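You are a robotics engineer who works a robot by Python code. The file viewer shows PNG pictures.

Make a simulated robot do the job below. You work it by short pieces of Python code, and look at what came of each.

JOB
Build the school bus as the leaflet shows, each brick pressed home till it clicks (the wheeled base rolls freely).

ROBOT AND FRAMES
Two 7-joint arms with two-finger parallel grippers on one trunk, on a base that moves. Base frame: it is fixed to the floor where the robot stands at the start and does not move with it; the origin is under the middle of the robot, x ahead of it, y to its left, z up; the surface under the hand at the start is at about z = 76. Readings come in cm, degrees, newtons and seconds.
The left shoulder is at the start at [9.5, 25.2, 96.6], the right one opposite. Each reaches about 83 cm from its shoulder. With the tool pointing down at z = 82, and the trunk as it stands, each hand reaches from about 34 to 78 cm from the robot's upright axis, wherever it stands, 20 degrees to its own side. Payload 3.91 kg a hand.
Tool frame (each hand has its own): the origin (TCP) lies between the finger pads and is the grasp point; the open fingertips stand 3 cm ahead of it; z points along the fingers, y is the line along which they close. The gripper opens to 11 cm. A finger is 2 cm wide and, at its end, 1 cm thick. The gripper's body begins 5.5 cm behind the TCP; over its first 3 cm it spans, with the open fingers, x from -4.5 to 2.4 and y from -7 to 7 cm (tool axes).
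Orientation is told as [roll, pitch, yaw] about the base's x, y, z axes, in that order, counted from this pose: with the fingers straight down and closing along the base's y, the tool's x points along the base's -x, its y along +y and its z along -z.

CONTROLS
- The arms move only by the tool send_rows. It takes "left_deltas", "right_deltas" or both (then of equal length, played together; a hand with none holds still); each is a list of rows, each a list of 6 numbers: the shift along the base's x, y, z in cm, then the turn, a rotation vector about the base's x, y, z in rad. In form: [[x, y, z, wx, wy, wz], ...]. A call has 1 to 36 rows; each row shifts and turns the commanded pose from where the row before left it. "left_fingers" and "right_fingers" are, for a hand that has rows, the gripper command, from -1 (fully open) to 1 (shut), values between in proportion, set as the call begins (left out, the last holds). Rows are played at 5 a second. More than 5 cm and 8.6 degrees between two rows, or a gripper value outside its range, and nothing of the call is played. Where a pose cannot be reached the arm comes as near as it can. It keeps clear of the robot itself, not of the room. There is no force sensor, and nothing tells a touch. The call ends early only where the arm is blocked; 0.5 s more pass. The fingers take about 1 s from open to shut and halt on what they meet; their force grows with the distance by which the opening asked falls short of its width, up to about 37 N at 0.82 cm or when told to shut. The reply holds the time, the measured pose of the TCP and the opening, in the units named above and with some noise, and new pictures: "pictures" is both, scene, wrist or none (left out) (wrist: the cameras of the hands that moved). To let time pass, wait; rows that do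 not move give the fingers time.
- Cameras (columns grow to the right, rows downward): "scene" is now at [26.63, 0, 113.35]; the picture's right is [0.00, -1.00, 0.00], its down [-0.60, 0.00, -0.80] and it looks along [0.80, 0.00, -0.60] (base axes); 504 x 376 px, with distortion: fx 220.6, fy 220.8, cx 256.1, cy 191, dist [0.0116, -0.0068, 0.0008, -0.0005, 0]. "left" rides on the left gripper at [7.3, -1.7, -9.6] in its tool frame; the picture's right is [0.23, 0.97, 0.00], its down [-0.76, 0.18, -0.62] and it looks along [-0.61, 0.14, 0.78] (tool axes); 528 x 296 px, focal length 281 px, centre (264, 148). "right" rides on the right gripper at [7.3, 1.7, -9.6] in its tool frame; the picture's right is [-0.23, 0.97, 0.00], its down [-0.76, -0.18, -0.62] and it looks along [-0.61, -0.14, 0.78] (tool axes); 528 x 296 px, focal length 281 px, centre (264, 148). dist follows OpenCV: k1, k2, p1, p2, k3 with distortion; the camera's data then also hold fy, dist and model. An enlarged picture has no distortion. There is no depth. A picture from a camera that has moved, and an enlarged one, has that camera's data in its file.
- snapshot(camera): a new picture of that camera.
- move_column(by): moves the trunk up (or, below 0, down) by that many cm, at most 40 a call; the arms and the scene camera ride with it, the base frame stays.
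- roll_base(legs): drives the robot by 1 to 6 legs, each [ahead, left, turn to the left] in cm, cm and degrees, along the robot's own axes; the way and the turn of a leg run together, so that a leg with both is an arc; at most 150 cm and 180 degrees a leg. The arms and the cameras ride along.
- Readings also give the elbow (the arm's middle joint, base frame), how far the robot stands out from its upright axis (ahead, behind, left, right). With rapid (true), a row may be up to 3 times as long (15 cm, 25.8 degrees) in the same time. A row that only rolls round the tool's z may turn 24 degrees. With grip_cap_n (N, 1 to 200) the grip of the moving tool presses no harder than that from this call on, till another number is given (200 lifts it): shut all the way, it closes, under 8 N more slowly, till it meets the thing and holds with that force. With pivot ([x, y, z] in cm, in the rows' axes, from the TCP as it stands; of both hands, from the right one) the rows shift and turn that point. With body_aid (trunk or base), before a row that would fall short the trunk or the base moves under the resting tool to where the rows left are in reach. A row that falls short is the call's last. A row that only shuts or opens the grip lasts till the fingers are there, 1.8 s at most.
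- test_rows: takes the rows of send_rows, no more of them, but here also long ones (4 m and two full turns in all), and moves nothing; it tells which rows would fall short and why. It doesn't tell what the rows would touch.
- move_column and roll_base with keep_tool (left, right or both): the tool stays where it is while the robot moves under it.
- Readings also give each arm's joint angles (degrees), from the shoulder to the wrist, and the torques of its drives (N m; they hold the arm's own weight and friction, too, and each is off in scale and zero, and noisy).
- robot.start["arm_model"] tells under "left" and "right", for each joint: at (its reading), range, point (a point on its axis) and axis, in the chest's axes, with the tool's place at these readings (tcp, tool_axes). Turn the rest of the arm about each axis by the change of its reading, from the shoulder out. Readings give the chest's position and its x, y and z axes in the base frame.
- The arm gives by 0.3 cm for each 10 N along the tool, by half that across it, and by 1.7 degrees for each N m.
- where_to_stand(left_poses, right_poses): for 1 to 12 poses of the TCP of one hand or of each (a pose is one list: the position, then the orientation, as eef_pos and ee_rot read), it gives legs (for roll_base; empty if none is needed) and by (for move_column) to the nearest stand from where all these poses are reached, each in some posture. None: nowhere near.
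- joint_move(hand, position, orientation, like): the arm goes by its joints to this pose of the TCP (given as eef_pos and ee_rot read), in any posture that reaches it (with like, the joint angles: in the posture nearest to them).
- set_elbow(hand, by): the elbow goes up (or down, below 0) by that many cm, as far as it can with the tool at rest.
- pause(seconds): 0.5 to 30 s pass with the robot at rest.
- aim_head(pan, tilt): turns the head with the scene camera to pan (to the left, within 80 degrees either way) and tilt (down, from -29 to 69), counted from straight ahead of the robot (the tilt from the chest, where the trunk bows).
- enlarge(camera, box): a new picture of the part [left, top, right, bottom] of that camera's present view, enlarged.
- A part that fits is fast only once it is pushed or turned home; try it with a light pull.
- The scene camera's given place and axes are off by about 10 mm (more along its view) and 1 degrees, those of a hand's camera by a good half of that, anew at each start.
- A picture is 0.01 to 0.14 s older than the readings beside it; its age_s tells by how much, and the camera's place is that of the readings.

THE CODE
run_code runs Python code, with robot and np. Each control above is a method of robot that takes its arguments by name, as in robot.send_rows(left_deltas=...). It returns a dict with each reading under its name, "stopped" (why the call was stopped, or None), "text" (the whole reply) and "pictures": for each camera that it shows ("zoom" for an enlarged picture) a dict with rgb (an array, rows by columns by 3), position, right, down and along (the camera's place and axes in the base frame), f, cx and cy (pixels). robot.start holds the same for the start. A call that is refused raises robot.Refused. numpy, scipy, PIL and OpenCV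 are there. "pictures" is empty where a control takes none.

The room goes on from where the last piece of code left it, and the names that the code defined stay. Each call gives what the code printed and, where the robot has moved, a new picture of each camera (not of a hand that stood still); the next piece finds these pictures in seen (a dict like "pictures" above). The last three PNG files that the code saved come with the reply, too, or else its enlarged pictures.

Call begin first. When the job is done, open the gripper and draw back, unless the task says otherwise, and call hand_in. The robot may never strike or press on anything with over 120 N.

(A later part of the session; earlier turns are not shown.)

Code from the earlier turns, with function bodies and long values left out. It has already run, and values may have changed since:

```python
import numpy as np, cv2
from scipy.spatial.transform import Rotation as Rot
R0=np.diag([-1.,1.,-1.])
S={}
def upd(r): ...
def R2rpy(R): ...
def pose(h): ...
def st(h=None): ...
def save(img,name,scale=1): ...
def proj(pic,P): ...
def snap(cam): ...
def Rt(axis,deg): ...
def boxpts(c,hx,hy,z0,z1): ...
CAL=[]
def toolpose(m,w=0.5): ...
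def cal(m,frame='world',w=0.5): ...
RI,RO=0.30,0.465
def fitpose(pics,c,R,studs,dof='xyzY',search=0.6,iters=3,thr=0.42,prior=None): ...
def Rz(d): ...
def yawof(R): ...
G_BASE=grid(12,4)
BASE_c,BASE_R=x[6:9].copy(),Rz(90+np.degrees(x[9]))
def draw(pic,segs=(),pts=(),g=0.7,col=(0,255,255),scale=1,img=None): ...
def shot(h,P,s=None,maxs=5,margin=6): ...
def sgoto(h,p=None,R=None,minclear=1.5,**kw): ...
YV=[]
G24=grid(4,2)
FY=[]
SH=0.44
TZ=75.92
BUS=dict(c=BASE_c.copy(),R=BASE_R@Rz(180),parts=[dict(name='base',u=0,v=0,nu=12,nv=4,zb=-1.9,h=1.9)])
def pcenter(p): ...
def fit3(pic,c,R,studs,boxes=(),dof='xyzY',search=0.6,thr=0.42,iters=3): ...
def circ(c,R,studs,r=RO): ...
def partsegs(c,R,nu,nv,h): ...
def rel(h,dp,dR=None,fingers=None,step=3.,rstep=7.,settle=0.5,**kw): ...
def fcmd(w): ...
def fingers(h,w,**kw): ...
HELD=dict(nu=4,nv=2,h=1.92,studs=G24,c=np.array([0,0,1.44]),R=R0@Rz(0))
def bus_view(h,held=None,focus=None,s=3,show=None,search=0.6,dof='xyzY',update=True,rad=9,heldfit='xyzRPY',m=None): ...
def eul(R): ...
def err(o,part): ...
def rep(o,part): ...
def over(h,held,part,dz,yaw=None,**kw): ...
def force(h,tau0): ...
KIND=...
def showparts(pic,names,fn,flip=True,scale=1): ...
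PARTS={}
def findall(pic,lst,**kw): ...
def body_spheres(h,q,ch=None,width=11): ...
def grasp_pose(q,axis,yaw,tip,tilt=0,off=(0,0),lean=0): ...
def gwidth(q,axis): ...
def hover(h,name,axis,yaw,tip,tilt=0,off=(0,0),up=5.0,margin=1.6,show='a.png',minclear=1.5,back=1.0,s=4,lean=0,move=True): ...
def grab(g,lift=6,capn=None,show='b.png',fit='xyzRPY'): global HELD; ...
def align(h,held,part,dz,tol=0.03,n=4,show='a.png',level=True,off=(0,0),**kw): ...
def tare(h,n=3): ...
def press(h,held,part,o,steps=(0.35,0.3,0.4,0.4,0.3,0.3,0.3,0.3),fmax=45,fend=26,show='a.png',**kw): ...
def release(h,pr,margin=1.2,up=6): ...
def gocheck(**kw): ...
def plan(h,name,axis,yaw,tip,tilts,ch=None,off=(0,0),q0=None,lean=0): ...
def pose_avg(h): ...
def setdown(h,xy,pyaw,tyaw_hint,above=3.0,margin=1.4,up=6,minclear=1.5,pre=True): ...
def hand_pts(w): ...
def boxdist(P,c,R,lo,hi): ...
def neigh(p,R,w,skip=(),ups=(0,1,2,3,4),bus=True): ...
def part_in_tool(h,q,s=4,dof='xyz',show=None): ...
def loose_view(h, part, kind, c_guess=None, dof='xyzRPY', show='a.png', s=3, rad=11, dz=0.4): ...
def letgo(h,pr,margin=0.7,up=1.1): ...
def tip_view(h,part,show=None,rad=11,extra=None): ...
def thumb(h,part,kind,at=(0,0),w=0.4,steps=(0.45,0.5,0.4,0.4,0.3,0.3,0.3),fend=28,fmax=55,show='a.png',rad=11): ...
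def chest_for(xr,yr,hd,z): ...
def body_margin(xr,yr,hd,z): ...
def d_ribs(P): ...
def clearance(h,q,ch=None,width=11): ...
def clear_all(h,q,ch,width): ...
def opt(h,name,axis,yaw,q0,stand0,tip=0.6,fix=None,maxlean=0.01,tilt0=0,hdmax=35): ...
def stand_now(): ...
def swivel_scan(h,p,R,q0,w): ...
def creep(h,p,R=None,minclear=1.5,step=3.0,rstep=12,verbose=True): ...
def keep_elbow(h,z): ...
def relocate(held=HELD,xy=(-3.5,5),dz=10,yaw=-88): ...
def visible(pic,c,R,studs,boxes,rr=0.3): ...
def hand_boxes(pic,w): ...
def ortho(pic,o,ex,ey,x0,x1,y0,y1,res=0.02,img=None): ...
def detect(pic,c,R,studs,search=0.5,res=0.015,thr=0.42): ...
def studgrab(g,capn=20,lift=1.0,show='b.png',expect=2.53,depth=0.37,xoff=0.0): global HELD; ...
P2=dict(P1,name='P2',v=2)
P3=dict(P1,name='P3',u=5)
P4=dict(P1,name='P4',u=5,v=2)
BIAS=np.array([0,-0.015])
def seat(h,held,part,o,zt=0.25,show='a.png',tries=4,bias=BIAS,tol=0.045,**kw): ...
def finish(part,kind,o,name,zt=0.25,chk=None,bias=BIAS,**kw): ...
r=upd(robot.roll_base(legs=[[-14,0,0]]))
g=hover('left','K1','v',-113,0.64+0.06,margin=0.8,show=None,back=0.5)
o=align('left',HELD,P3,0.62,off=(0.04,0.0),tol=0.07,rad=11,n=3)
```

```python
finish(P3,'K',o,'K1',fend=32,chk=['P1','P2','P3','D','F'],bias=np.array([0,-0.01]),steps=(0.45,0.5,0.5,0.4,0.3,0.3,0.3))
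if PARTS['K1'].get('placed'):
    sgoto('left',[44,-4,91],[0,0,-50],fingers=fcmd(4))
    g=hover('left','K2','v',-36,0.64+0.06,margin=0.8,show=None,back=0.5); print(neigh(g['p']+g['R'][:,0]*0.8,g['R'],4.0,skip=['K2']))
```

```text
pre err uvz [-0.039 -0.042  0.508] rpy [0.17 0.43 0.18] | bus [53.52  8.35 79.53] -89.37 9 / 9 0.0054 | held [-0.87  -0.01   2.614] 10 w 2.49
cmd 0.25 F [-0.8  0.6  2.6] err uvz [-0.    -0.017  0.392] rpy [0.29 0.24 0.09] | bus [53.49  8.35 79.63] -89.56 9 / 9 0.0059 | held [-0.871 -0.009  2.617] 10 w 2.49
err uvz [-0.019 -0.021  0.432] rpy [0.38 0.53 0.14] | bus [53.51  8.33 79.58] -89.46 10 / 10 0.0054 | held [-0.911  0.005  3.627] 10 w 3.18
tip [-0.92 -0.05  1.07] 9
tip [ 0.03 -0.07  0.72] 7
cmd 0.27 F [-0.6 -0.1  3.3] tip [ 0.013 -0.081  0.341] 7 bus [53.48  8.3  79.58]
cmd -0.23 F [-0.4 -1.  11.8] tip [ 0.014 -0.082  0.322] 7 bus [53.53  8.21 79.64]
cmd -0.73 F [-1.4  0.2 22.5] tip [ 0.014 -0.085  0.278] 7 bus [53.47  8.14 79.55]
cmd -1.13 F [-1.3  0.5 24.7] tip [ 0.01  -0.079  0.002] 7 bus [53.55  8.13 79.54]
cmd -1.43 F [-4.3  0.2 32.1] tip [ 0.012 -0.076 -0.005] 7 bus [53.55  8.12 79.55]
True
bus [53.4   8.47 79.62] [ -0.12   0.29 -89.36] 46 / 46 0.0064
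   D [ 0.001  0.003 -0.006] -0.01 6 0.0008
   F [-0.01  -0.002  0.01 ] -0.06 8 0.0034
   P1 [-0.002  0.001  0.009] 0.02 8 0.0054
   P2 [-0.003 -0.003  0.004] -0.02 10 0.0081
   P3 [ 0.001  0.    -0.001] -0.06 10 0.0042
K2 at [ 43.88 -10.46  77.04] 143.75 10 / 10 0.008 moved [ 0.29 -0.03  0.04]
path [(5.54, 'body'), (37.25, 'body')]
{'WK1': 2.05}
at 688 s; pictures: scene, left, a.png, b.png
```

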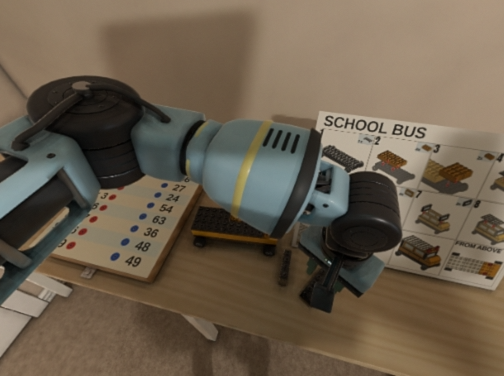

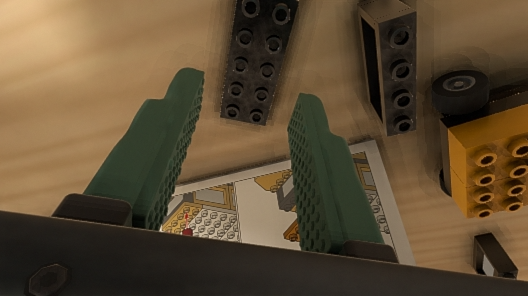

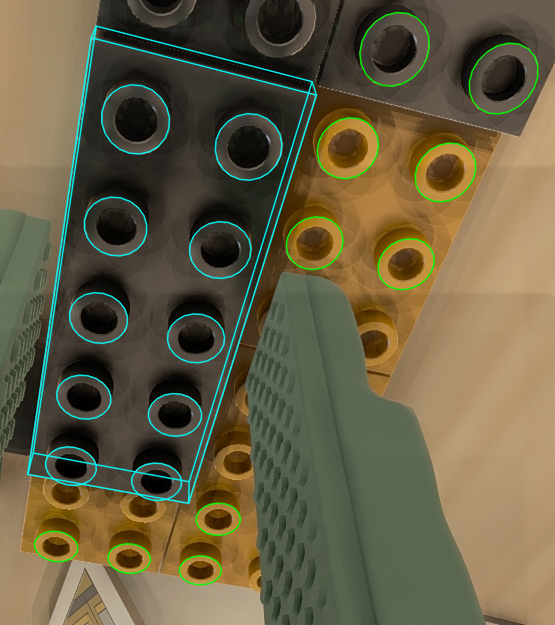

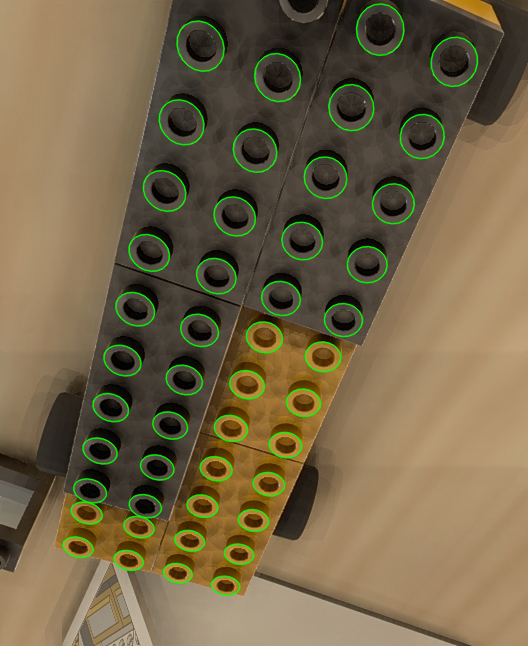

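```python
studgrab(g,xoff=-0.8,show=None,depth=0.35)
rel('left',[0,0,9],step=1.2)
sgoto('left',[48,4,89],[0,0,-70],step=2.5)
over('left',HELD,P4,2.5,yaw=-90,step=2,rstep=6); upd(robot.pause(seconds=0.5)); st('left')
o=align('left',HELD,P4,1.3,off=(0.15,0.15),tol=0.08,rad=11,n=4)
o=align('left',HELD,P4,0.65,off=(0.06,0.06),tol=0.07,rad=11,n=3)
```

```text
pre [-0.94  -0.106  3.057] 10
 pre [-8.190e-01  2.000e-03  2.549e+00] 10
 pre [-0.745 -0.082  2.651] 10
grip 2.51
inhand [-0.74  -0.01   2.611] [  0.19  -0.35 179.23] 10 / 10 0.0065
  shift [ 0.   -0.01 -0.04] [ 0.19 -0.35 -0.77]
left [55.14, 6.83, 87.24] [0.1, -0.1, -88.9] w 2.5 q [121.8, 26.5, -98.0, 99.2, 90.3, -82.5, -15.9] elb [43.18, 34.9, 110.46]
t 700.5 stopped None
err uvz [-0.01   0.02   2.415] rpy [-0.09  0.27 -0.24] | bus [53.47  8.39 79.62] -89.4 5 / 5 0.0078 | held [-7.660e-01 -2.000e-03  2.646e+00] 10 w 2.5
err uvz [0.197 0.129 1.381] rpy [-0.2   0.22 -0.35] | bus [53.49  8.46 79.63] -89.33 7 / 7 0.0139 | held [-7.690e-01 -2.000e-03  2.651e+00] 10 w 2.5
err uvz [0.199 0.129 1.267] rpy [-0.2   0.2   0.17] | bus [53.43  8.41 79.56] -89.23 7 / 7 0.0138 | held [-7.700e-01 -1.000e-03  2.652e+00] 10 w 2.5
err uvz [0.2   0.13  1.265] rpy [-0.21  0.19  0.17] | bus [53.43  8.41 79.56] -89.23 7 / 7 0.0138 | held [-7.710e-01 -1.000e-03  2.654e+00] 10 w 2.5
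err uvz [0.067 0.096 0.673] rpy [-0.21  0.14  0.13] | bus [53.46  8.42 79.62] -89.22 7 / 7 0.0141 | held [-7.750e-01 -1.000e-03  2.662e+00] 10 w 2.5
at 705 s; pictures: scene, left, a.png
```

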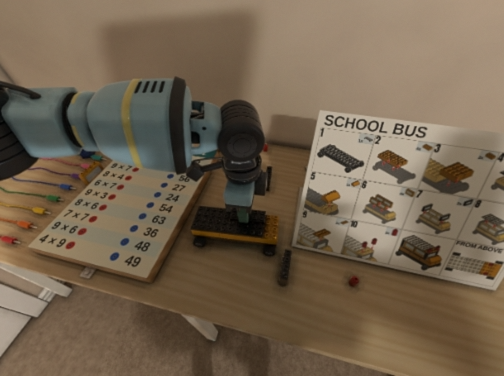

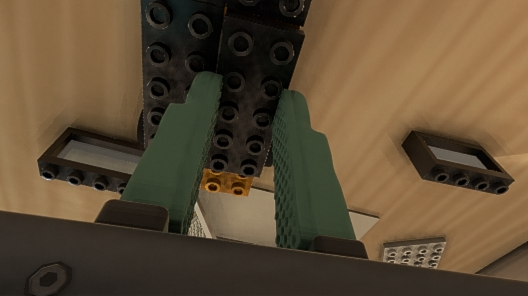

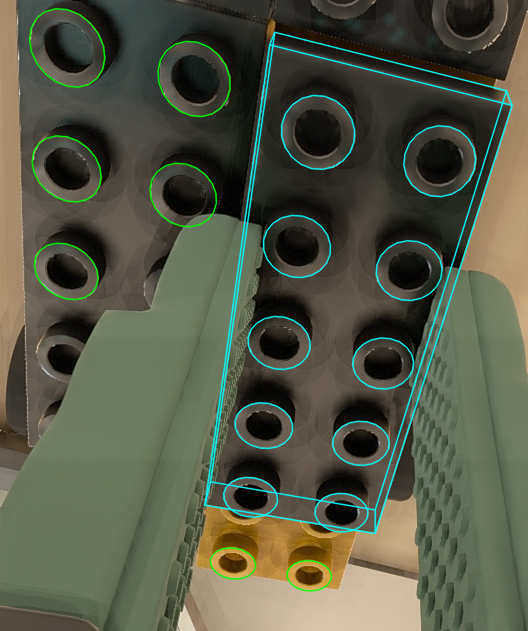

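```python
finish(P4,'K',o,'K2',fend=32,bias=np.array([0.005,0.005]),steps=(0.45,0.5,0.5,0.4,0.3,0.3,0.3))
```

```text
pre err uvz [-0.042  0.001  0.533] rpy [-0.12  0.24  0.11] | bus [53.43  8.5  79.62] -89.23 6 / 6 0.0123 | held [-0.768 -0.     2.65 ] 10 w 2.5
cmd 0.25 F [1.5 0.1 3.5] err uvz [-0.015  0.011  0.393] rpy [-0.    0.17 -0.13] | bus [53.42  8.39 79.61] -89.15 6 / 6 0.0113 | held [-7.69e-01 -1.00e-03  2.65e+00] 10 w 2.5
err uvz [-0.024  0.012  0.407] rpy [-0.36  0.38 -0.11] | bus [53.44  8.47 79.62] -89.0 7 / 7 0.0146 | held [-0.752 -0.015  3.776] 10 w 3.16
tip [-0.79  0.02  1.21] 10
tip [-0.07 -0.01  0.65] 8
cmd 0.2 F [-0.5  0.6  3.9] tip [-0.086 -0.025  0.351] 9 bus [53.4   8.38 79.56]
cmd -0.3 F [-0.8  0.7 14.4] tip [-0.089 -0.026  0.33 ] 9 bus [53.43  8.25 79.58]
cmd -0.8 F [-4.2  0.4 24.7] tip [-0.086 -0.026  0.286] 9 bus [53.41  8.13 79.55]
cmd -1.2 F [-3.3  1.  26.2] tip [-0.089 -0.026  0.015] 9 bus [53.39  8.15 79.55]
cmd -1.5 F [-2.6 -0.  31.2] tip [-0.089 -0.025  0.006] 9 bus [53.43  8.11 79.57]
cmd -1.8 F [-2.  -0.  37.9] tip [-0.089 -0.024  0.003] 9 bus [53.42  8.08 79.57]
True
bus [53.26  8.42 79.63] [ -0.1    0.35 -89.11] 46 / 46 0.0061
   E [ 0.043 -0.003 -0.037] -0.04 4 0.0031
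   F [ 0.035  0.003 -0.029] 0.01 4 0.0035
   P1 [ 0.004  0.001 -0.007] -0.04 8 0.004
   P2 [-0.007 -0.004  0.015] -0.02 10 0.007
   P3 [ 0.006 -0.001 -0.008] -0.06 10 0.0031
   P4 [-0.006  0.002  0.006] -0.01 10 0.0039
at 725 s; pictures: scene, left, a.png, b.png
```

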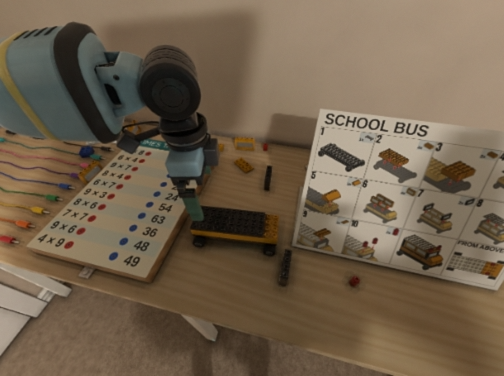

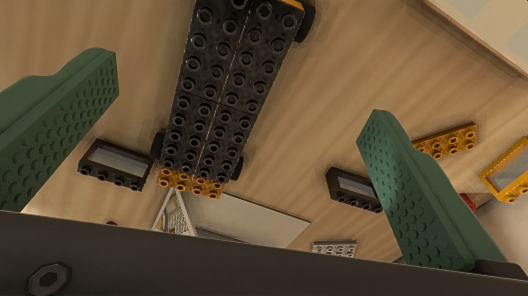

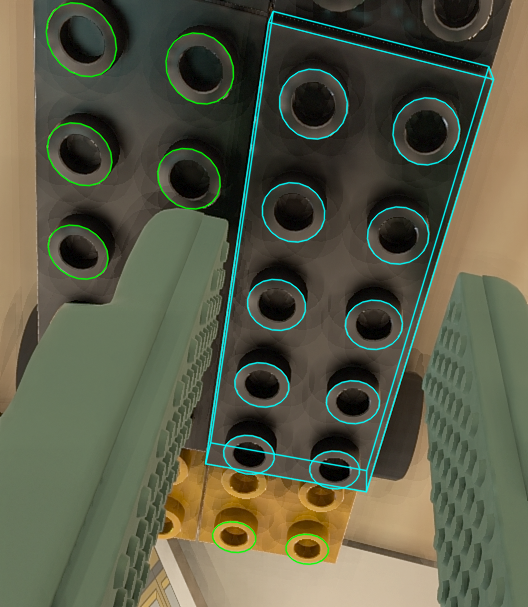

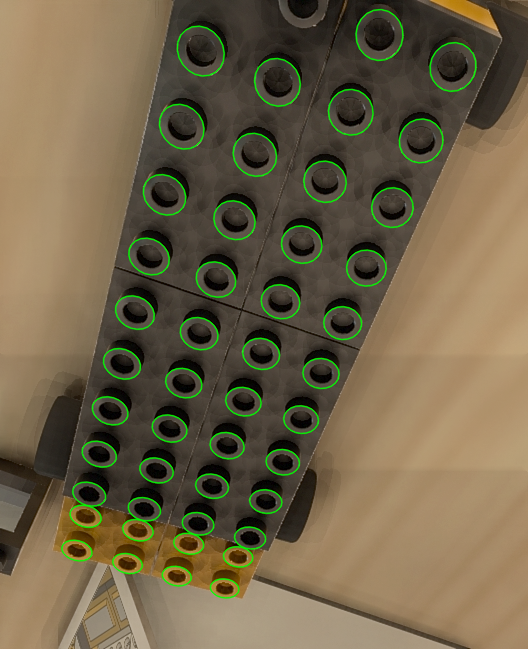

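```python
sgoto('left',[50,20,96],[0,0,-45])
r=upd(robot.roll_base(legs=[[13.5,0,0]])); print(S['robot x, y, heading'],r['stopped'],S['chest position']); st('left')
plan('left','SL','v',4,0.25,(-8,-12,-16))
sgoto('left',[76,22,92],[0,-10,0])
g=hover('left','SL','v',4,0.25,tilt=-12,up=5.5,margin=1.5); print(neigh(g['p'],g['R'],S['left_grip_width']))
```

```text
[18.23, -2.47, -0.3] None [23.62, -2.27, 110.36]
left [63.39, 20.04, 95.81] [-0.4, -0.1, -45.2] w 11.02 q [132.8, 51.3, -95.4, 117.2, 99.4, -90.2, 20.6] elb [48.07, 46.82, 114.14]
t 728.0 stopped None
SL v -8 [84.1 22.7 79.3] [-0. -8.  4.] [105.  31. -84.  65.  74. -78.  40.] e 0.0 [(26.09, 'cam'), (2.59, 'body')]
SL v -12 [83.9 22.7 79.3] [  0. -12.   4.] [104.  33. -82.  71.  69. -76.  43.] e 0.0 [(25.81, 'cam'), (3.27, 'body')]
SL v -16 [83.7 22.7 79.3] [  0. -16.   4.] [102.  35. -81.  75.  65. -74.  46.] e 0.0 [(25.36, 'wrist'), (3.96, 'body')]
SL at [84.38 23.12 78.35] 4.33 4 / 4 0.0004 moved [-0.04  0.41  0.07]
path [(24.85, 'cam'), (3.33, 'body')]
{'SL': 0.7, 'quiz': 1.31, 'WY1': 1.86}
at 732 s; pictures: scene, right, left, a.png
```

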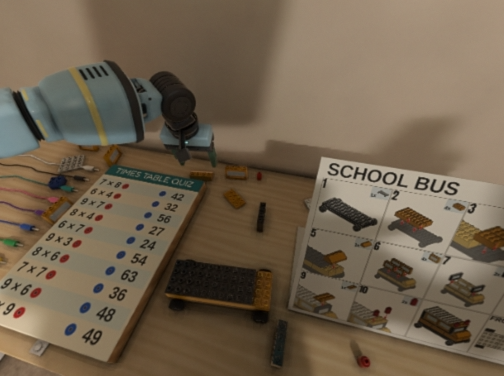

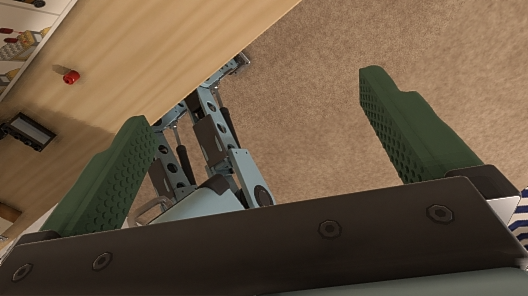

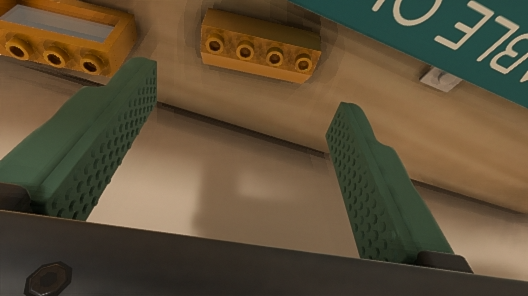

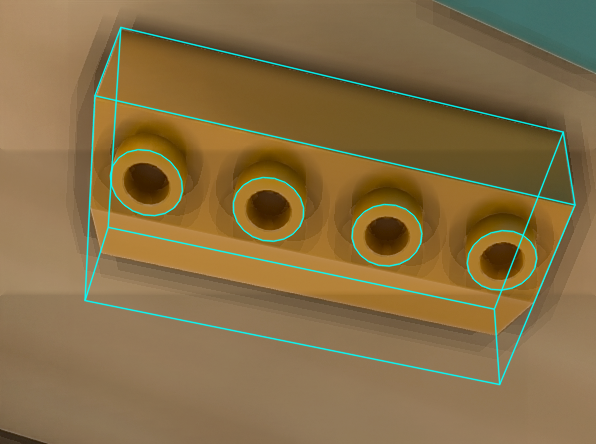

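```python
def edge_score(pic,A,B,n=60):
    P=A+(B-A)*np.linspace(0.08,0.92,n)[:,None]; uv=proj(pic,P)-0.5; t=uv[-1]-uv[0]; t/=np.linalg.norm(t); nr=np.array([-t[1],t[0]])
    if '_C' not in pic: pic['_C']=np.log(cv2.GaussianBlur(pic['rgb'].astype(np.float32),(0,0),0.8)+12)
    H,W=pic['rgb'].shape[:2]; ok=(uv[:,0]>2)&(uv[:,0]<W-3)&(uv[:,1]>2)&(uv[:,1]<H-3)
    if ok.sum()<12: return 0
    def smp(u): return cv2.remap(pic['_C'],u[None,:,0].astype(np.float32),u[None,:,1].astype(np.float32),cv2.INTER_LINEAR)[0]
    g=np.linalg.norm(smp(uv[ok]+nr)-smp(uv[ok]-nr),axis=1); return np.mean(np.minimum(g,np.percentile(g,70)))
def fit_tilt(pic,c,R,K,rng=3.0):
    ax=0 if K['nu']>K['nv'] else 1; a=np.eye(3)[ax]; b=np.eye(3)[1-ax]; L=(K['nu'],K['nv'])[ax]*.8-.02; Wd=(K['nu'],K['nv'])[1-ax]*.8-.02
    piv=K['studs'].mean(0); sg=np.sign((R.T@(pic['position']-c))@b); best=[]
    for d in np.arange(-rng,rng+.01,0.05):
        R2=R@Rt(a,d); c2=c+R@piv-R2@piv; z=np.array([0,0,-SH-K['h']])
        best.append((edge_score(pic,c2+R2@(-a*L+sg*b*Wd+z),c2+R2@(a*L+sg*b*Wd+z)),d))
    s,d=max(best); R2=R@Rt(a,d); return c+R@piv-R2@piv,R2,round(d,2),round(s,3),round(np.median([x[0] for x in best]),3)
def inhand_line(h,held,show='b.png',s=4,tilt=True):
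    p,R=pose(h); nu,nv=held['nu'],held['nv']
    P=p+(held['c']+boxpts([0,0],nu*.8,nv*.8,-SH-held['h'],0)@held['R'].T)@R.T
    t=cal(shot(h,P,s=s,margin=10),'tool'); dof='xyzPY' if nu>nv else 'xyzRY'; held['dof']=dof
    c,Rr,i=fit3(t,held['c'],held['R'],held['studs'],hand_boxes(t,S[h+'_grip_width']),dof=dof,search=0.5)
    info=None
    if tilt: c,Rr,*info=fit_tilt(t,c,Rr,held)
    if show: save(draw(t,partsegs(c,Rr,nu,nv,held['h'])+circ(c,Rr,held['studs'][i['I']])),show)
    print('inhand',c.round(3),'shift',(c-held['c']).round(2),eul(held['R'].T@Rr).round(2),i['n'],i['rms'],'tilt',info)
    if i['n']>=3: held['c'],held['R']=c,Rr
grab(g,lift=6.5,fit=None); inhand_line('left',HELD)
```

```text
grip 6.27 expected 6.36
inhand [-0.403  0.014  1.105] shift [-0.11  0.01 -0.01] [-0.19 -1.4  -0.43] 4 0.0021 tilt [np.float64(-1.4), np.float32(0.629), np.float32(0.018)]
at 738 s; pictures: scene, left, b.png
```

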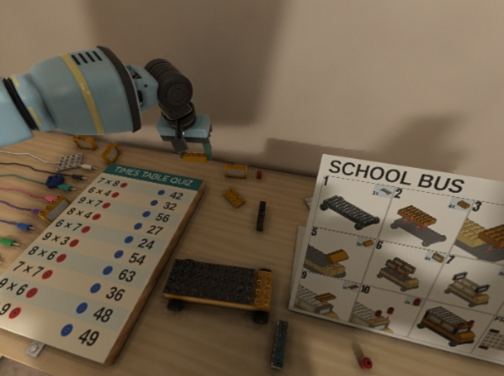

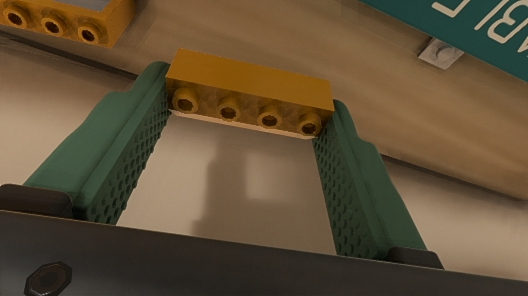

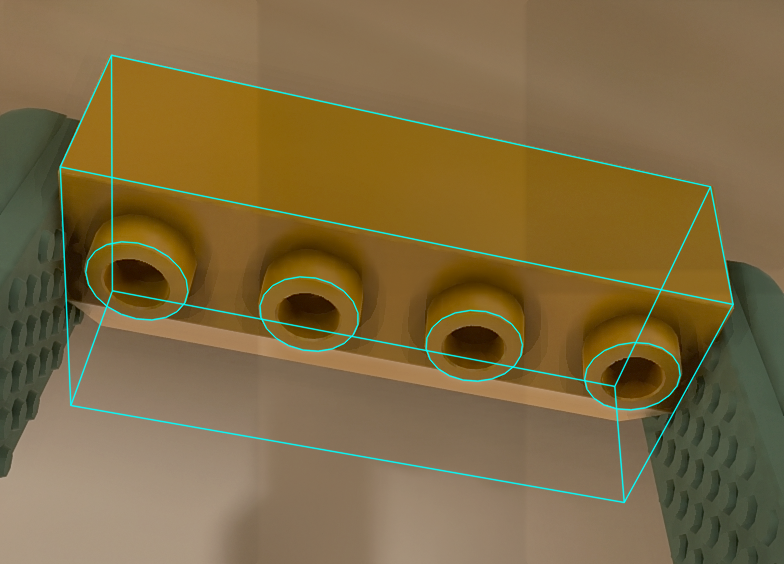

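```python
def err(o,part):
    H=np.array([0,0,-SH-part['h']]); Rr=o['R'].T@o['hR']
    e=o['R'].T@(o['hc']-o['c'])-pcenter(part)+Rr@H-H; a=eul(Rr@Rz(-part.get('rot',0)))
    if abs(a[2])>90: a=eul(Rr@Rz(180-part.get('rot',0)))
    return e,a
def align(h,held,part,dz,tol=0.03,n=4,show='a.png',level=True,off=(0,0),ytol=0.36,nmin=3,**kw):
    tgt=np.r_[off,dz]
    for k in range(n):
        o=bus_view(h,held,pcenter(part),show=show,**kw); e,a=rep(o,part); kw['search']=0.35
        if o['i']['n']<nmin: raise RuntimeError('bus fit poor')
        if np.abs((e-tgt)[:2]).max()<tol and abs(a[2])<ytol and abs(e[2]-dz)<0.12 and (not level or np.abs(a[:2]).max()<0.7): return o
        if k==n-1: return o
        rv=o['R']@np.radians([-a[0]*(level and abs(a[0])>0.6),-a[1]*(level and abs(a[1])>0.6),-a[2]*(abs(a[2])>ytol*0.9)]); dR=Rot.from_rotvec(rv).as_matrix()
        r_=o['hc']+o['hR']@[0,0,-SH-part['h']]-o['P']; d=tgt-e
        if d[2]<-0.3 and np.abs(d[:2]).max()>0.08:
            rel(h,o['R']@(d*[1,1,0])-(dR@r_-r_),dR,step=1.0,settle=0); rel(h,[0,0,d[2]],step=0.7)
        else: rel(h,o['R']@d-(dR@r_-r_),dR,step=0.7)
PS=dict(name='SL',u=10,v=0,nu=2,nv=4,zb=1.92,h=1.92,slope=True)
sgoto('left',[70,15,90],None)
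over('left',HELD,PS,3.0,yaw=-90); upd(robot.pause(seconds=0.5)); st('left')
print('slope direction (u of its low side):',(BUS['R'].T@pose('left')[1]@HELD['R'])[:,0].round(2))
o=align('left',HELD,PS,1.4,off=(0.14,0),tol=0.08,rad=11,heldfit=HELD['dof'])
o=align('left',HELD,PS,0.65,off=(0.04,-0.01),tol=0.05,rad=11,heldfit=HELD['dof'])
```

```text
left [53.44, 1.06, 87.21] [-0.2, -10.6, -88.8] w 6.27 q [124.1, 26.4, -99.9, 127.9, 85.2, -71.0, 13.5] elb [56.45, 35.08, 110.46]
t 742.9 stopped None
slope direction (u of its low side): [ 1. -0.  0.]
err uvz [-0.016 -0.222  2.663] rpy [-0.59 -0.04 -0.65] | bus [53.59  8.42 79.62] -89.22 8 / 8 0.0051 | held [-0.427  0.003  1.103] 4 w 6.27
err uvz [ 0.041 -0.013  1.434] rpy [-0.52 -0.16  0.03] | bus [53.56  8.47 79.69] -89.22 5 / 5 0.0063 | held [-0.428  0.002  1.104] 4 w 6.27
err uvz [0.239 0.015 1.432] rpy [-0.31 -0.13  0.17] | bus [53.49  8.41 79.68] -89.29 5 / 5 0.0039 | held [-0.429  0.004  1.105] 4 w 6.27
err uvz [ 1.410e-01 -1.000e-03  1.327e+00] rpy [-0.36 -0.16  0.14] | bus [53.61  8.4  79.69] -89.27 5 / 5 0.0065 | held [-0.43   0.003  1.106] 4 w 6.27
err uvz [ 0.138 -0.003  1.33 ] rpy [-0.37 -0.16  0.12] | bus [53.61  8.4  79.69] -89.25 5 / 5 0.0068 | held [-0.43   0.003  1.107] 4 w 6.27
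err uvz [ 0.034 -0.025  0.725] rpy [-0.42 -0.13  0.15] | bus [53.61  8.48 79.72] -89.26 6 / 6 0.0055 | held [-0.428  0.003  1.104] 4 w 6.27
at 748 s; pictures: scene, left, a.png
```

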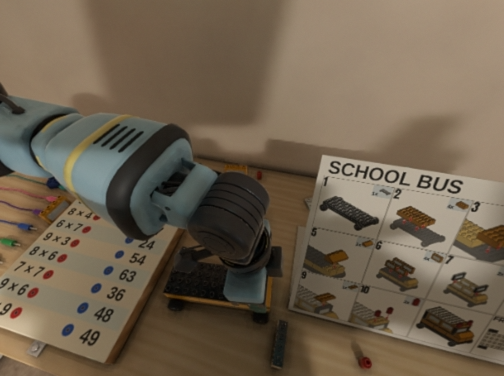

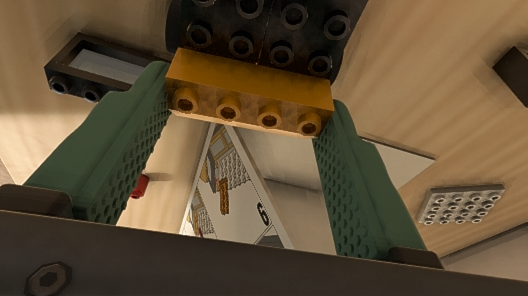

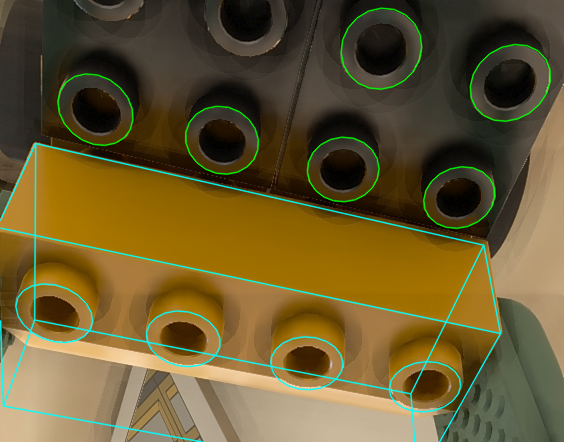

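```python
pr=press('left',HELD,PS,o,rad=11,show='a.png',heldfit=HELD['dof'],steps=(0.25,0.2,0.25,0.4,0.4,0.3,0.3,0.3,0.3),fend=28)
```

```text
cmd 0.47 F [-0.1  0.4  1.8] err uvz [ 0.039 -0.058  0.569] rpy [-0.19 -0.13  0.21] | bus [53.5   8.38 79.71] -89.3 6 / 6 0.005 | held [-0.428  0.003  1.103] 4 w 6.27
cmd 0.27 F [-1.1  0.6  7.7] err uvz [ 0.039 -0.059  0.559] rpy [-0.14 -0.07  0.16] | bus [53.5   8.37 79.71] -89.29 6 / 6 0.0054 | held [-0.429  0.002  1.105] 4 w 6.27
cmd 0.02 F [-0.7  0.8 12.2] err uvz [ 0.039 -0.058  0.56 ] rpy [-0.1  -0.11  0.15] | bus [53.55  8.39 79.75] -89.28 6 / 6 0.0052 | held [-0.427  0.002  1.102] 4 w 6.27
cmd -0.38 F [-2.5  2.2 23.2] err uvz [ 0.088 -0.048  0.534] rpy [-0.01 -0.05  0.57] | bus [53.52  8.28 79.64] -89.28 6 / 6 0.0053 | held [-0.469  0.009  1.102] 4 w 6.27
cmd -0.78 F [-3.6  0.5 29.9] err uvz [ 0.166 -0.032  0.514] rpy [ 0.33 -0.43  0.85] | bus [53.55  8.28 79.73] -89.31 6 / 6 0.0057 | held [-0.525  0.005  1.051] 4 w 6.29
cmd -1.08 F [-2.9 -0.1 34.5] err uvz [ 0.177 -0.033  0.521] rpy [ 0.31 -0.7   0.71] | bus [53.57  8.26 79.66] -89.24 6 / 6 0.0055 | held [-0.534  0.006  1.034] 4 w 6.29
cmd -1.38 F [-3.  -0.6 36.8] err uvz [ 0.186 -0.037  0.527] rpy [ 0.22 -0.88  0.47] | bus [53.59  8.21 79.59] -89.27 7 / 7 0.0071 | held [-0.586  0.006  0.822] 4 w 6.26
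cmd -1.68 F [-3.1  0.6 38.1] err uvz [ 0.196 -0.03   0.523] rpy [ 0.3  -0.92  0.47] | bus [53.59  8.15 79.67] -89.28 7 / 7 0.0079 | held [-0.639  0.007  0.612] 4 w 6.24
cmd -1.98 F [-2.1  1.4 40.6] err uvz [ 0.173 -0.039  0.535] rpy [-0.04 -0.74  0.17] | bus [53.61  8.25 79.69] -89.27 7 / 7 0.0081 | held [-0.691  0.018  0.344] 4 w 6.25
at 759 s; pictures: scene, left, a.png
```

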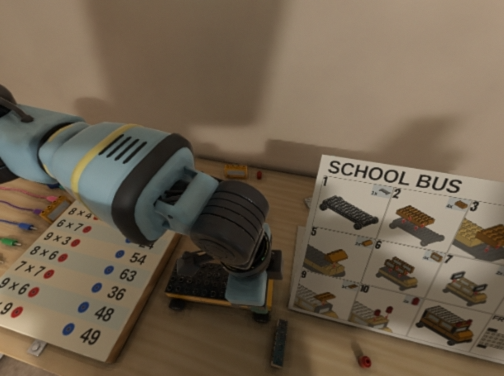

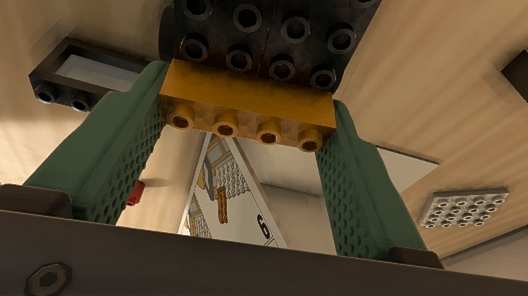

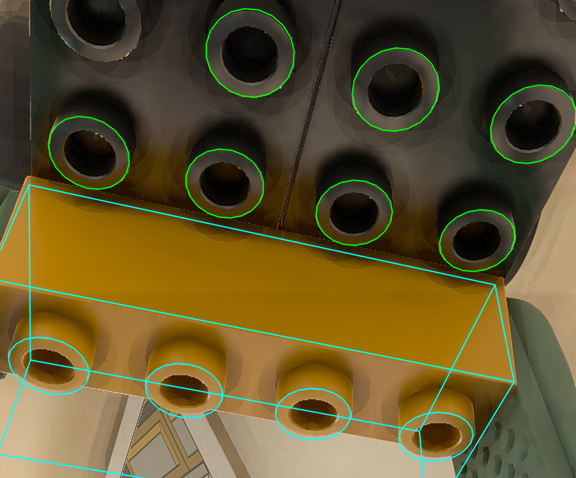

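```python
rel('left',[0,0,1.6]); print(force('left',pr['tau']).round(1)); rel('left',[0,0,2.5],step=0.8)
p_,R_=pose('left'); t=cal(shot('left',p_+(HELD['c']+boxpts([0,0],1.6,3.2,-2.4,0)@HELD['R'].T)@R_.T,s=4,margin=14),'tool')
c,Rr,i=fit3(t,HELD['c'],HELD['R'],HELD['studs'],hand_boxes(t,6.25),dof='xyzRY',search=0.5); c,Rr,*info=fit_tilt(t,c,Rr,HELD,rng=12); print(c,eul(HELD['R'].T@Rr),info,i['n'],i['rms'])
save(draw(t,partsegs(c,Rr,2,4,1.92)+circ(c,Rr,HELD['studs'])),'b.png'); st('left')
```

```text
[-0.1  0.   4.3]
[-0.68057996  0.01965068  0.41562638] [0.23475356 4.4994567  0.2579202 ] [np.float64(4.5), np.float32(0.611), np.float32(0.01)] 4 0.005
left [53.6, 1.06, 86.6] [0.1, -10.8, -88.1] w 6.25 q [124.1, 26.2, -101.2, 127.6, 84.1, -69.9, 14.2] elb [56.69, 34.62, 110.69]
t 762.0 stopped None
at 762 s; pictures: scene, left, b.png
```

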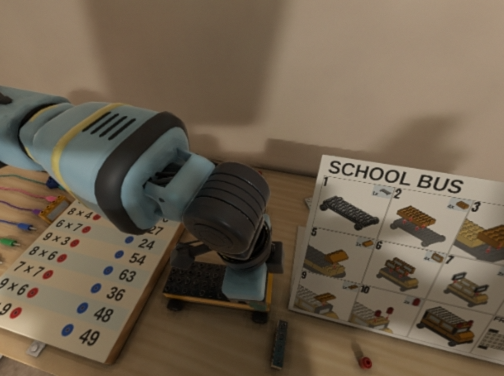

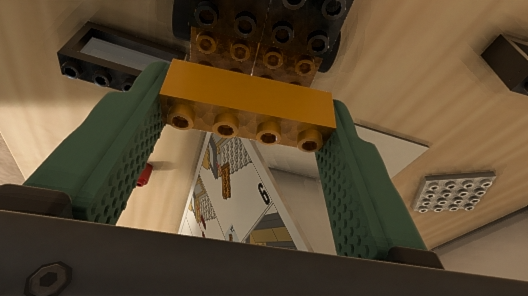

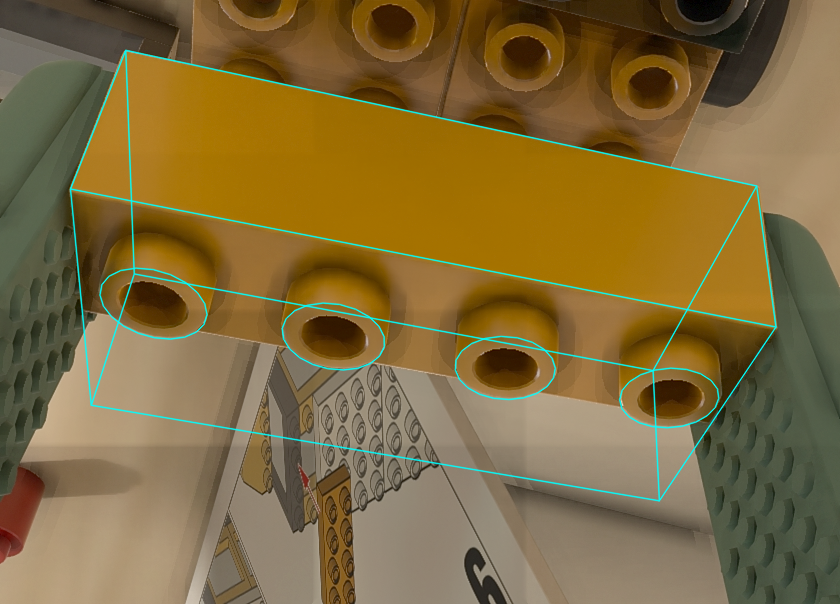

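```python
def chan(pic):
    if '_G' not in pic: pic['_G']=cv2.GaussianBlur(pic['rgb'].astype(np.float32).mean(2),(0,0),0.5)
    return pic['_G']
ANG=np.linspace(0,2*np.pi,48,endpoint=False); RAD=np.arange(0.16,0.62,0.005)
def polar(pic,c,R):
    D=np.c_[np.cos(ANG),np.sin(ANG),0*ANG]@R.T; P=c+D[:,None,:]*RAD[None,:,None]; uv=proj(pic,P.reshape(-1,3))-0.5
    return cv2.remap(chan(pic),uv[:,0].reshape(48,-1).astype(np.float32),uv[:,1].reshape(48,-1).astype(np.float32),cv2.INTER_CUBIC,borderMode=cv2.BORDER_REPLICATE)
def avgpolar(pic,c,R,studs):
    out=[]
    for s in studs:
        cw=c+R@s; d=pic['position']-cw; R2=Rz(np.degrees(np.arctan2(d[1],d[0]))); a=polar(pic,cw,R2); out.append(a/np.median(a[:,(RAD>0.34)&(RAD<0.43)]))
    return np.mean(out,0)
ims=[]
for pic,c,R,studs in ((YV[0],*FY[0],G24),(YV[1],*FY[1],G24)):
    ims.append(avgpolar(pic,c,R,studs))
for k in(0,2):
    w=cal(CAL[k]); c,R,i=fitpose(w,BASE_c,BASE_R,G_BASE,'xyzRPY'); ims.append(avgpolar(w,c,R,G_BASE[i['det'][0][0]]))
import matplotlib; matplotlib.use('Agg'); import matplotlib.pyplot as plt
fig,ax=plt.subplots(2,4,figsize=(16,8))
for k,a in enumerate(ims):
    ax[0,k].imshow(a,extent=[RAD[0],RAD[-1],360,0],aspect='auto',cmap='gray'); ax[1,k].imshow(np.gradient(a,axis=1),extent=[RAD[0],RAD[-1],360,0],aspect='auto',cmap='RdBu',vmin=-.08,vmax=.08)
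    for j in(0,1): ax[j,k].axvline(RI,c='g',lw=.5); ax[j,k].axvline(RO,c='g',lw=.5)
plt.tight_layout(); plt.savefig('a.png',dpi=80)
```

```text
Traceback (most recent call last):
  File "code108", line 19, in <module>
    import matplotlib; matplotlib.use('Agg'); import matplotlib.pyplot as plt
    ^^^^^^^^^^^^^^^^^
ModuleNotFoundError: No module named 'matplotlib'
at 762 s; pictures: none, as the robot has not moved
```

```python
rows=[]
for mode in(0,1):
    T=[]
    for a in ims:
        v=(a/1.4*255) if mode==0 else 128+np.gradient(a,axis=1)*1500
        v=cv2.resize(v.clip(0,255).astype(np.uint8),(len(RAD)*4,48*7),interpolation=cv2.INTER_NEAREST); v=np.dstack([v]*3)
        for r_ in(RI,RO): v[::6,int((r_-RAD[0])/0.005*4+2)]=(255,0,0)
        T.append(v); T.append(np.full((48*7,6,3),255,np.uint8))
    rows.append(np.hstack(T))
save(np.vstack(rows),'a.png')
for a in ims:
    g_=np.abs(np.gradient(a,axis=1)); mi=(RAD>0.24)&(RAD<0.36); mo=(RAD>0.41)&(RAD<0.53)
    print('ri',RAD[mi][g_[::4][:,mi].argmax(1)].round(3)); print('ro',RAD[mo][g_[::4][:,mo].argmax(1)].round(3))
```

```text
ri [0.29  0.29  0.29  0.29  0.295 0.295 0.295 0.295 0.295 0.295 0.295 0.29 ]
ro [0.455 0.455 0.455 0.475 0.46  0.46  0.465 0.465 0.465 0.475 0.46  0.455]
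ri [0.29  0.29  0.295 0.29  0.295 0.295 0.295 0.295 0.295 0.315 0.29  0.29 ]
ro [0.455 0.455 0.46  0.48  0.465 0.46  0.46  0.46  0.465 0.475 0.46  0.46 ]
ri [0.29  0.3   0.3   0.295 0.29  0.29  0.29  0.29  0.29  0.3   0.305 0.295]
ro [0.46  0.465 0.465 0.48  0.47  0.46  0.46  0.46  0.47  0.48  0.465 0.465]
ri [0.31  0.305 0.3   0.295 0.295 0.295 0.29  0.29  0.3   0.305 0.3   0.295]
ro [0.465 0.465 0.465 0.48  0.47  0.465 0.46  0.46  0.475 0.48  0.46  0.465]
at 762 s; pictures: a.png
```

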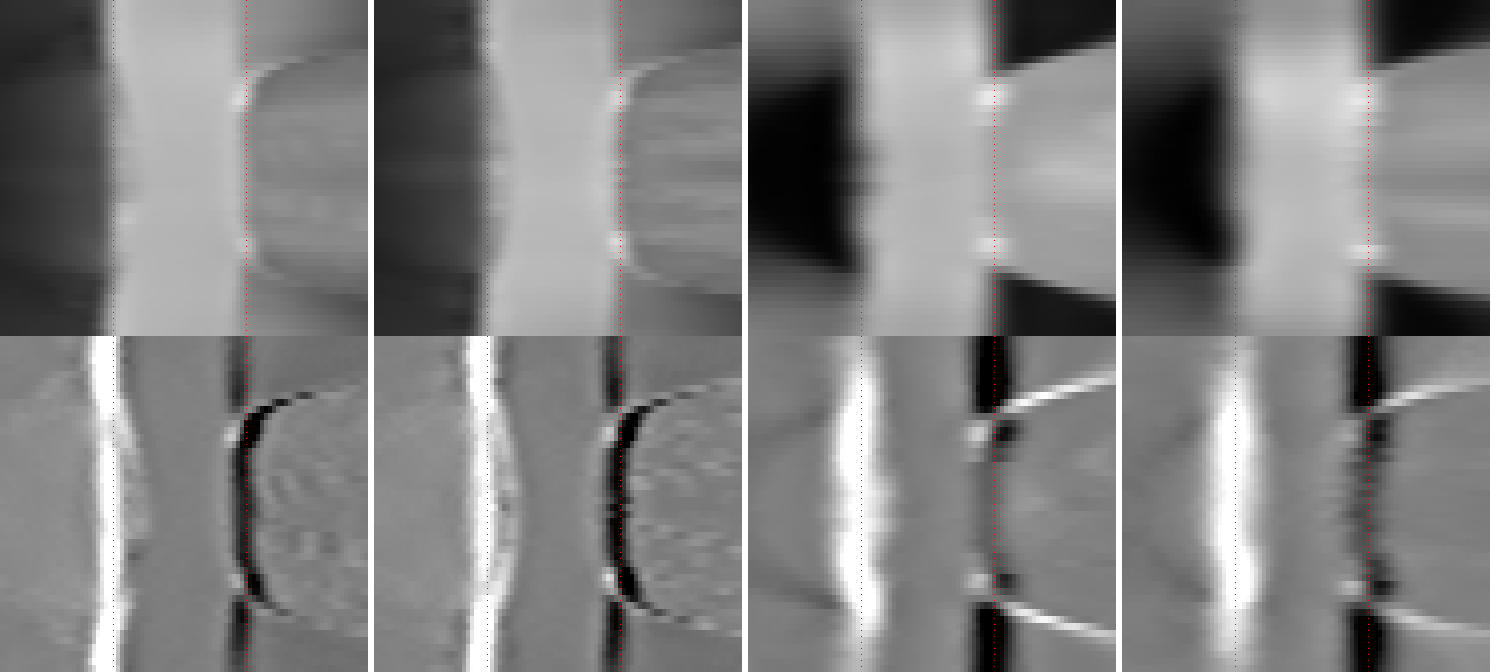

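```python
RI,RO=0.293,0.461
HELD['c'],HELD['R']=c,Rr
rel('left',[0,0,3],step=1.2); sgoto('left',[66,14,90],None)
Rn=Rz(-90)@HELD['R'].T; cw=np.array([71.0,15.0,TZ+2.36]); p=cw-Rn@HELD['c']
low=min((p+Rn@[x,0,3])[2] for x in(-1,1))-TZ; print('fingertip below part bottom',-low,R2rpy(Rn)); p[2]+=0.15-low
print(neigh(p,Rn,7.8,skip=['SL']))
sgoto('left',p+[0,0,3],Rn); upd(robot.pause(seconds=0.5)); m=dict(snap('left'),cam='left'); m['tp'],m['tR']=pose('left'); P,Rm=toolpose(m)
rel('left',p-P,step=0.7); fingers('left',7.6); rel('left',[0,0,6],step=1.2)
m=cal(shot('left',boxpts([71,15],4,3,76,78.3),s=3)); findall(m,[('SL','SL',(71,15))],rad=1.0); showparts(m,['SL'],'b.png',flip=False)
```

```text
fingertip below part bottom -89.93557607815659 [  0.45882664 -15.10369755 -89.35164683]
{}
CLEARANCE [(-4.39, 'flange'), (17.35, 'body')] [ 61.9 -16.1  82.2]
Traceback (most recent call last):
  File "code110", line 8, in <module>
    sgoto('left',p+[0,0,3],Rn); upd(robot.pause(seconds=0.5)); m=dict(snap('left'),cam='left'); m['tp'],m['tR']=pose('left'); P,Rm=toolpose(m)
    ~~~~~^^^^^^^^^^^^^^^^^^^^^
  File "code34", line 29, in sgoto
    if min(w[0][0],w[1][0])<minclear: print('CLEARANCE',w,p.round(1)); raise RuntimeError('too close')
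                                                                       ^^^^^^^^^^^^^^^^^^^^^^^^^^^^^^^
RuntimeError: too close
at 765 s; pictures: scene, left
```

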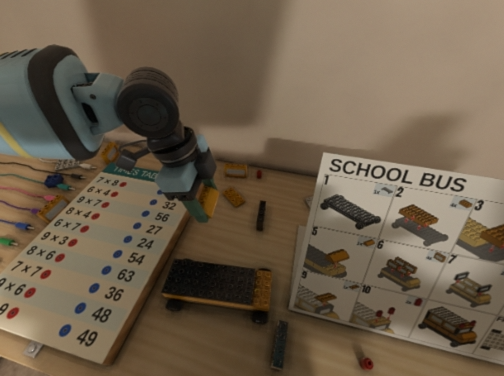

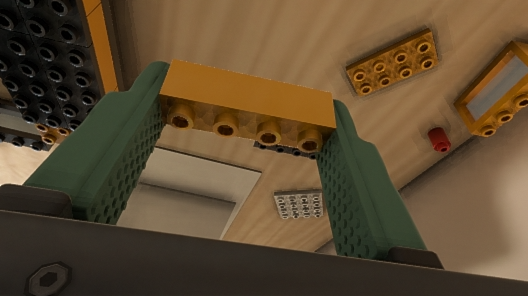

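```python
HELD['c']=np.array([-0.6806,0.0197,0.4156]); inhand_line('left',HELD,show=None)
Rn=Rz(-90)@HELD['R'].T; cw=np.array([71.0,15.0,TZ+2.36]); p=cw-Rn@HELD['c']
low=min((p+Rn@[x,0,3])[2] for x in(-1,1))-TZ; print('fingertip below part bottom',-low,R2rpy(Rn),p); assert abs(low)<1.2; p[2]+=0.15-low
print(neigh(p,Rn,7.8,skip=['SL']))
sgoto('left',p+[0,0,3],Rn); upd(robot.pause(seconds=0.5)); m=dict(snap('left'),cam='left'); m['tp'],m['tR']=pose('left'); P,Rm=toolpose(m)
rel('left',p-P,step=0.7); fingers('left',7.6); rel('left',[0,0,6],step=1.2)
m=cal(shot('left',boxpts([71,15],4,3,76,78.3),s=3)); findall(m,[('SL','SL',(71,15))],rad=1.0); showparts(m,['SL'],'b.png',flip=False)
```

```text
inhand [-0.684  0.027  0.407] shift [-0.    0.01 -0.01] [-0.15 -0.45  0.31] 4 0.0061 tilt [np.float64(-0.45), np.float32(0.431), np.float32(0.028)]
fingertip below part bottom 0.5751378414458514 [  0.61540433 -14.65481152 -89.70472947] [70.96515655 15.76487525 78.5000925 ]
{'YP': 1.25}
SL [70.96 14.9  78.28] -91.1 4 0.0026 0.91
at 771 s; pictures: scene, left, b.png
```

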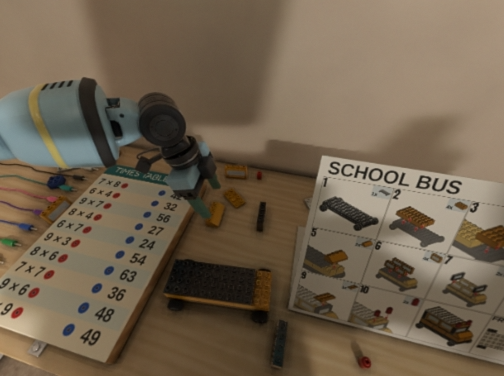

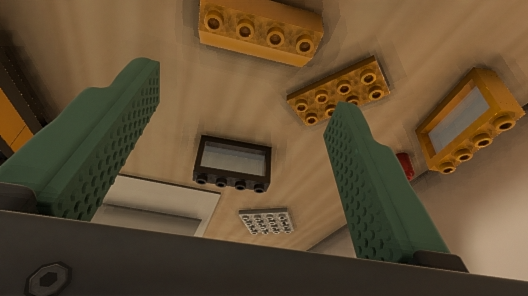

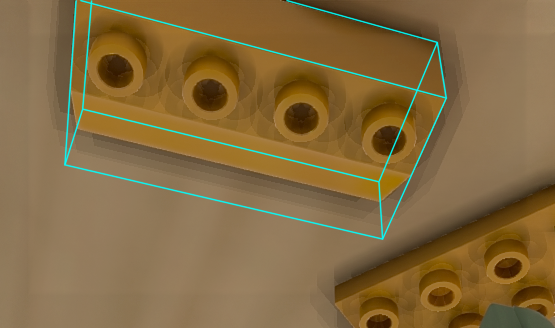

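```python
gocheck(show=None,names=['P3','P4'])
def roll_bus(du,ztip=0.3):
    Rb=Rz(yawof(BUS['R']))@R0; p=BUS['c']+[0,0,ztip+3]; zt=max(q['zb']+q['h'] for q in BUS['parts'])
    sgoto('left',BUS['c']+[0,0,zt+5.5],Rb,fingers=fcmd(8.2)); upd(robot.pause(seconds=0.5))
    o=bus_view('left',None,None,show=None); d=o['c']+[0,0,ztip+3]-o['P']; dR=Rz(yawof(o['R']))@R0@o['Rt'].T
    rel('left',d*[1,1,0],dR,settle=0); rel('left',d*[0,0,1],step=1.0,settle=0)
    print(fingers('left',0,grip_cap_n=10)); rel('left',o['R'][:,0]*du,step=0.4); fingers('left',8.0,grip_cap_n=200); rel('left',-d*[0,0,1],step=1.2,settle=0)
    BUS['c']=o['c']+o['R'][:,0]*du
roll_bus(-2.0); gocheck(show='b.png',names=['P3','P4'])
g=hover('left','SL','v',-90,0.3,tilt=0,up=5.5,margin=1.5); print(neigh(g['p'],g['R'],S['left_grip_width']))
m=cal(shot('left',g['q']['c']+boxpts([0,0],3.2,1.6,-2.4,0),s=4,margin=10)); print('tilt on table',fit_tilt(m,*fit3(m,g['q']['c'],g['q']['R'],KIND['SL']['studs'],dof='xyzY')[:2],KIND['SL'])[2:])
```

```text
bus [53.35  8.62 79.63] [ -0.26   0.33 -89.13] 45 / 46 0.0087
   P3 [-0.001 -0.003  0.003] -0.03 10 0.0054
   P4 [-0.018  0.002  0.019] -0.03 10 0.0055
6.35
bus [53.41 10.53 79.65] [ -0.19   0.37 -89.23] 44 / 46 0.0084
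   P3 [ 0.003 -0.002 -0.003] -0.04 10 0.0055
   P4 [-0.003  0.002  0.002] 0.05 10 0.005
SL at [70.94 14.89 78.38] -91.13 4 / 4 0.0027 moved [-0.01 -0.01  0.1 ]
path [(15.95, 'wrist'), (12.16, 'body')]
{'SL': 0.7, 'YP': 1.12}
tilt on table (np.float64(-0.6), np.float32(0.585), np.float32(0.155))
at 792 s; pictures: scene, left, b.png, a.png
```

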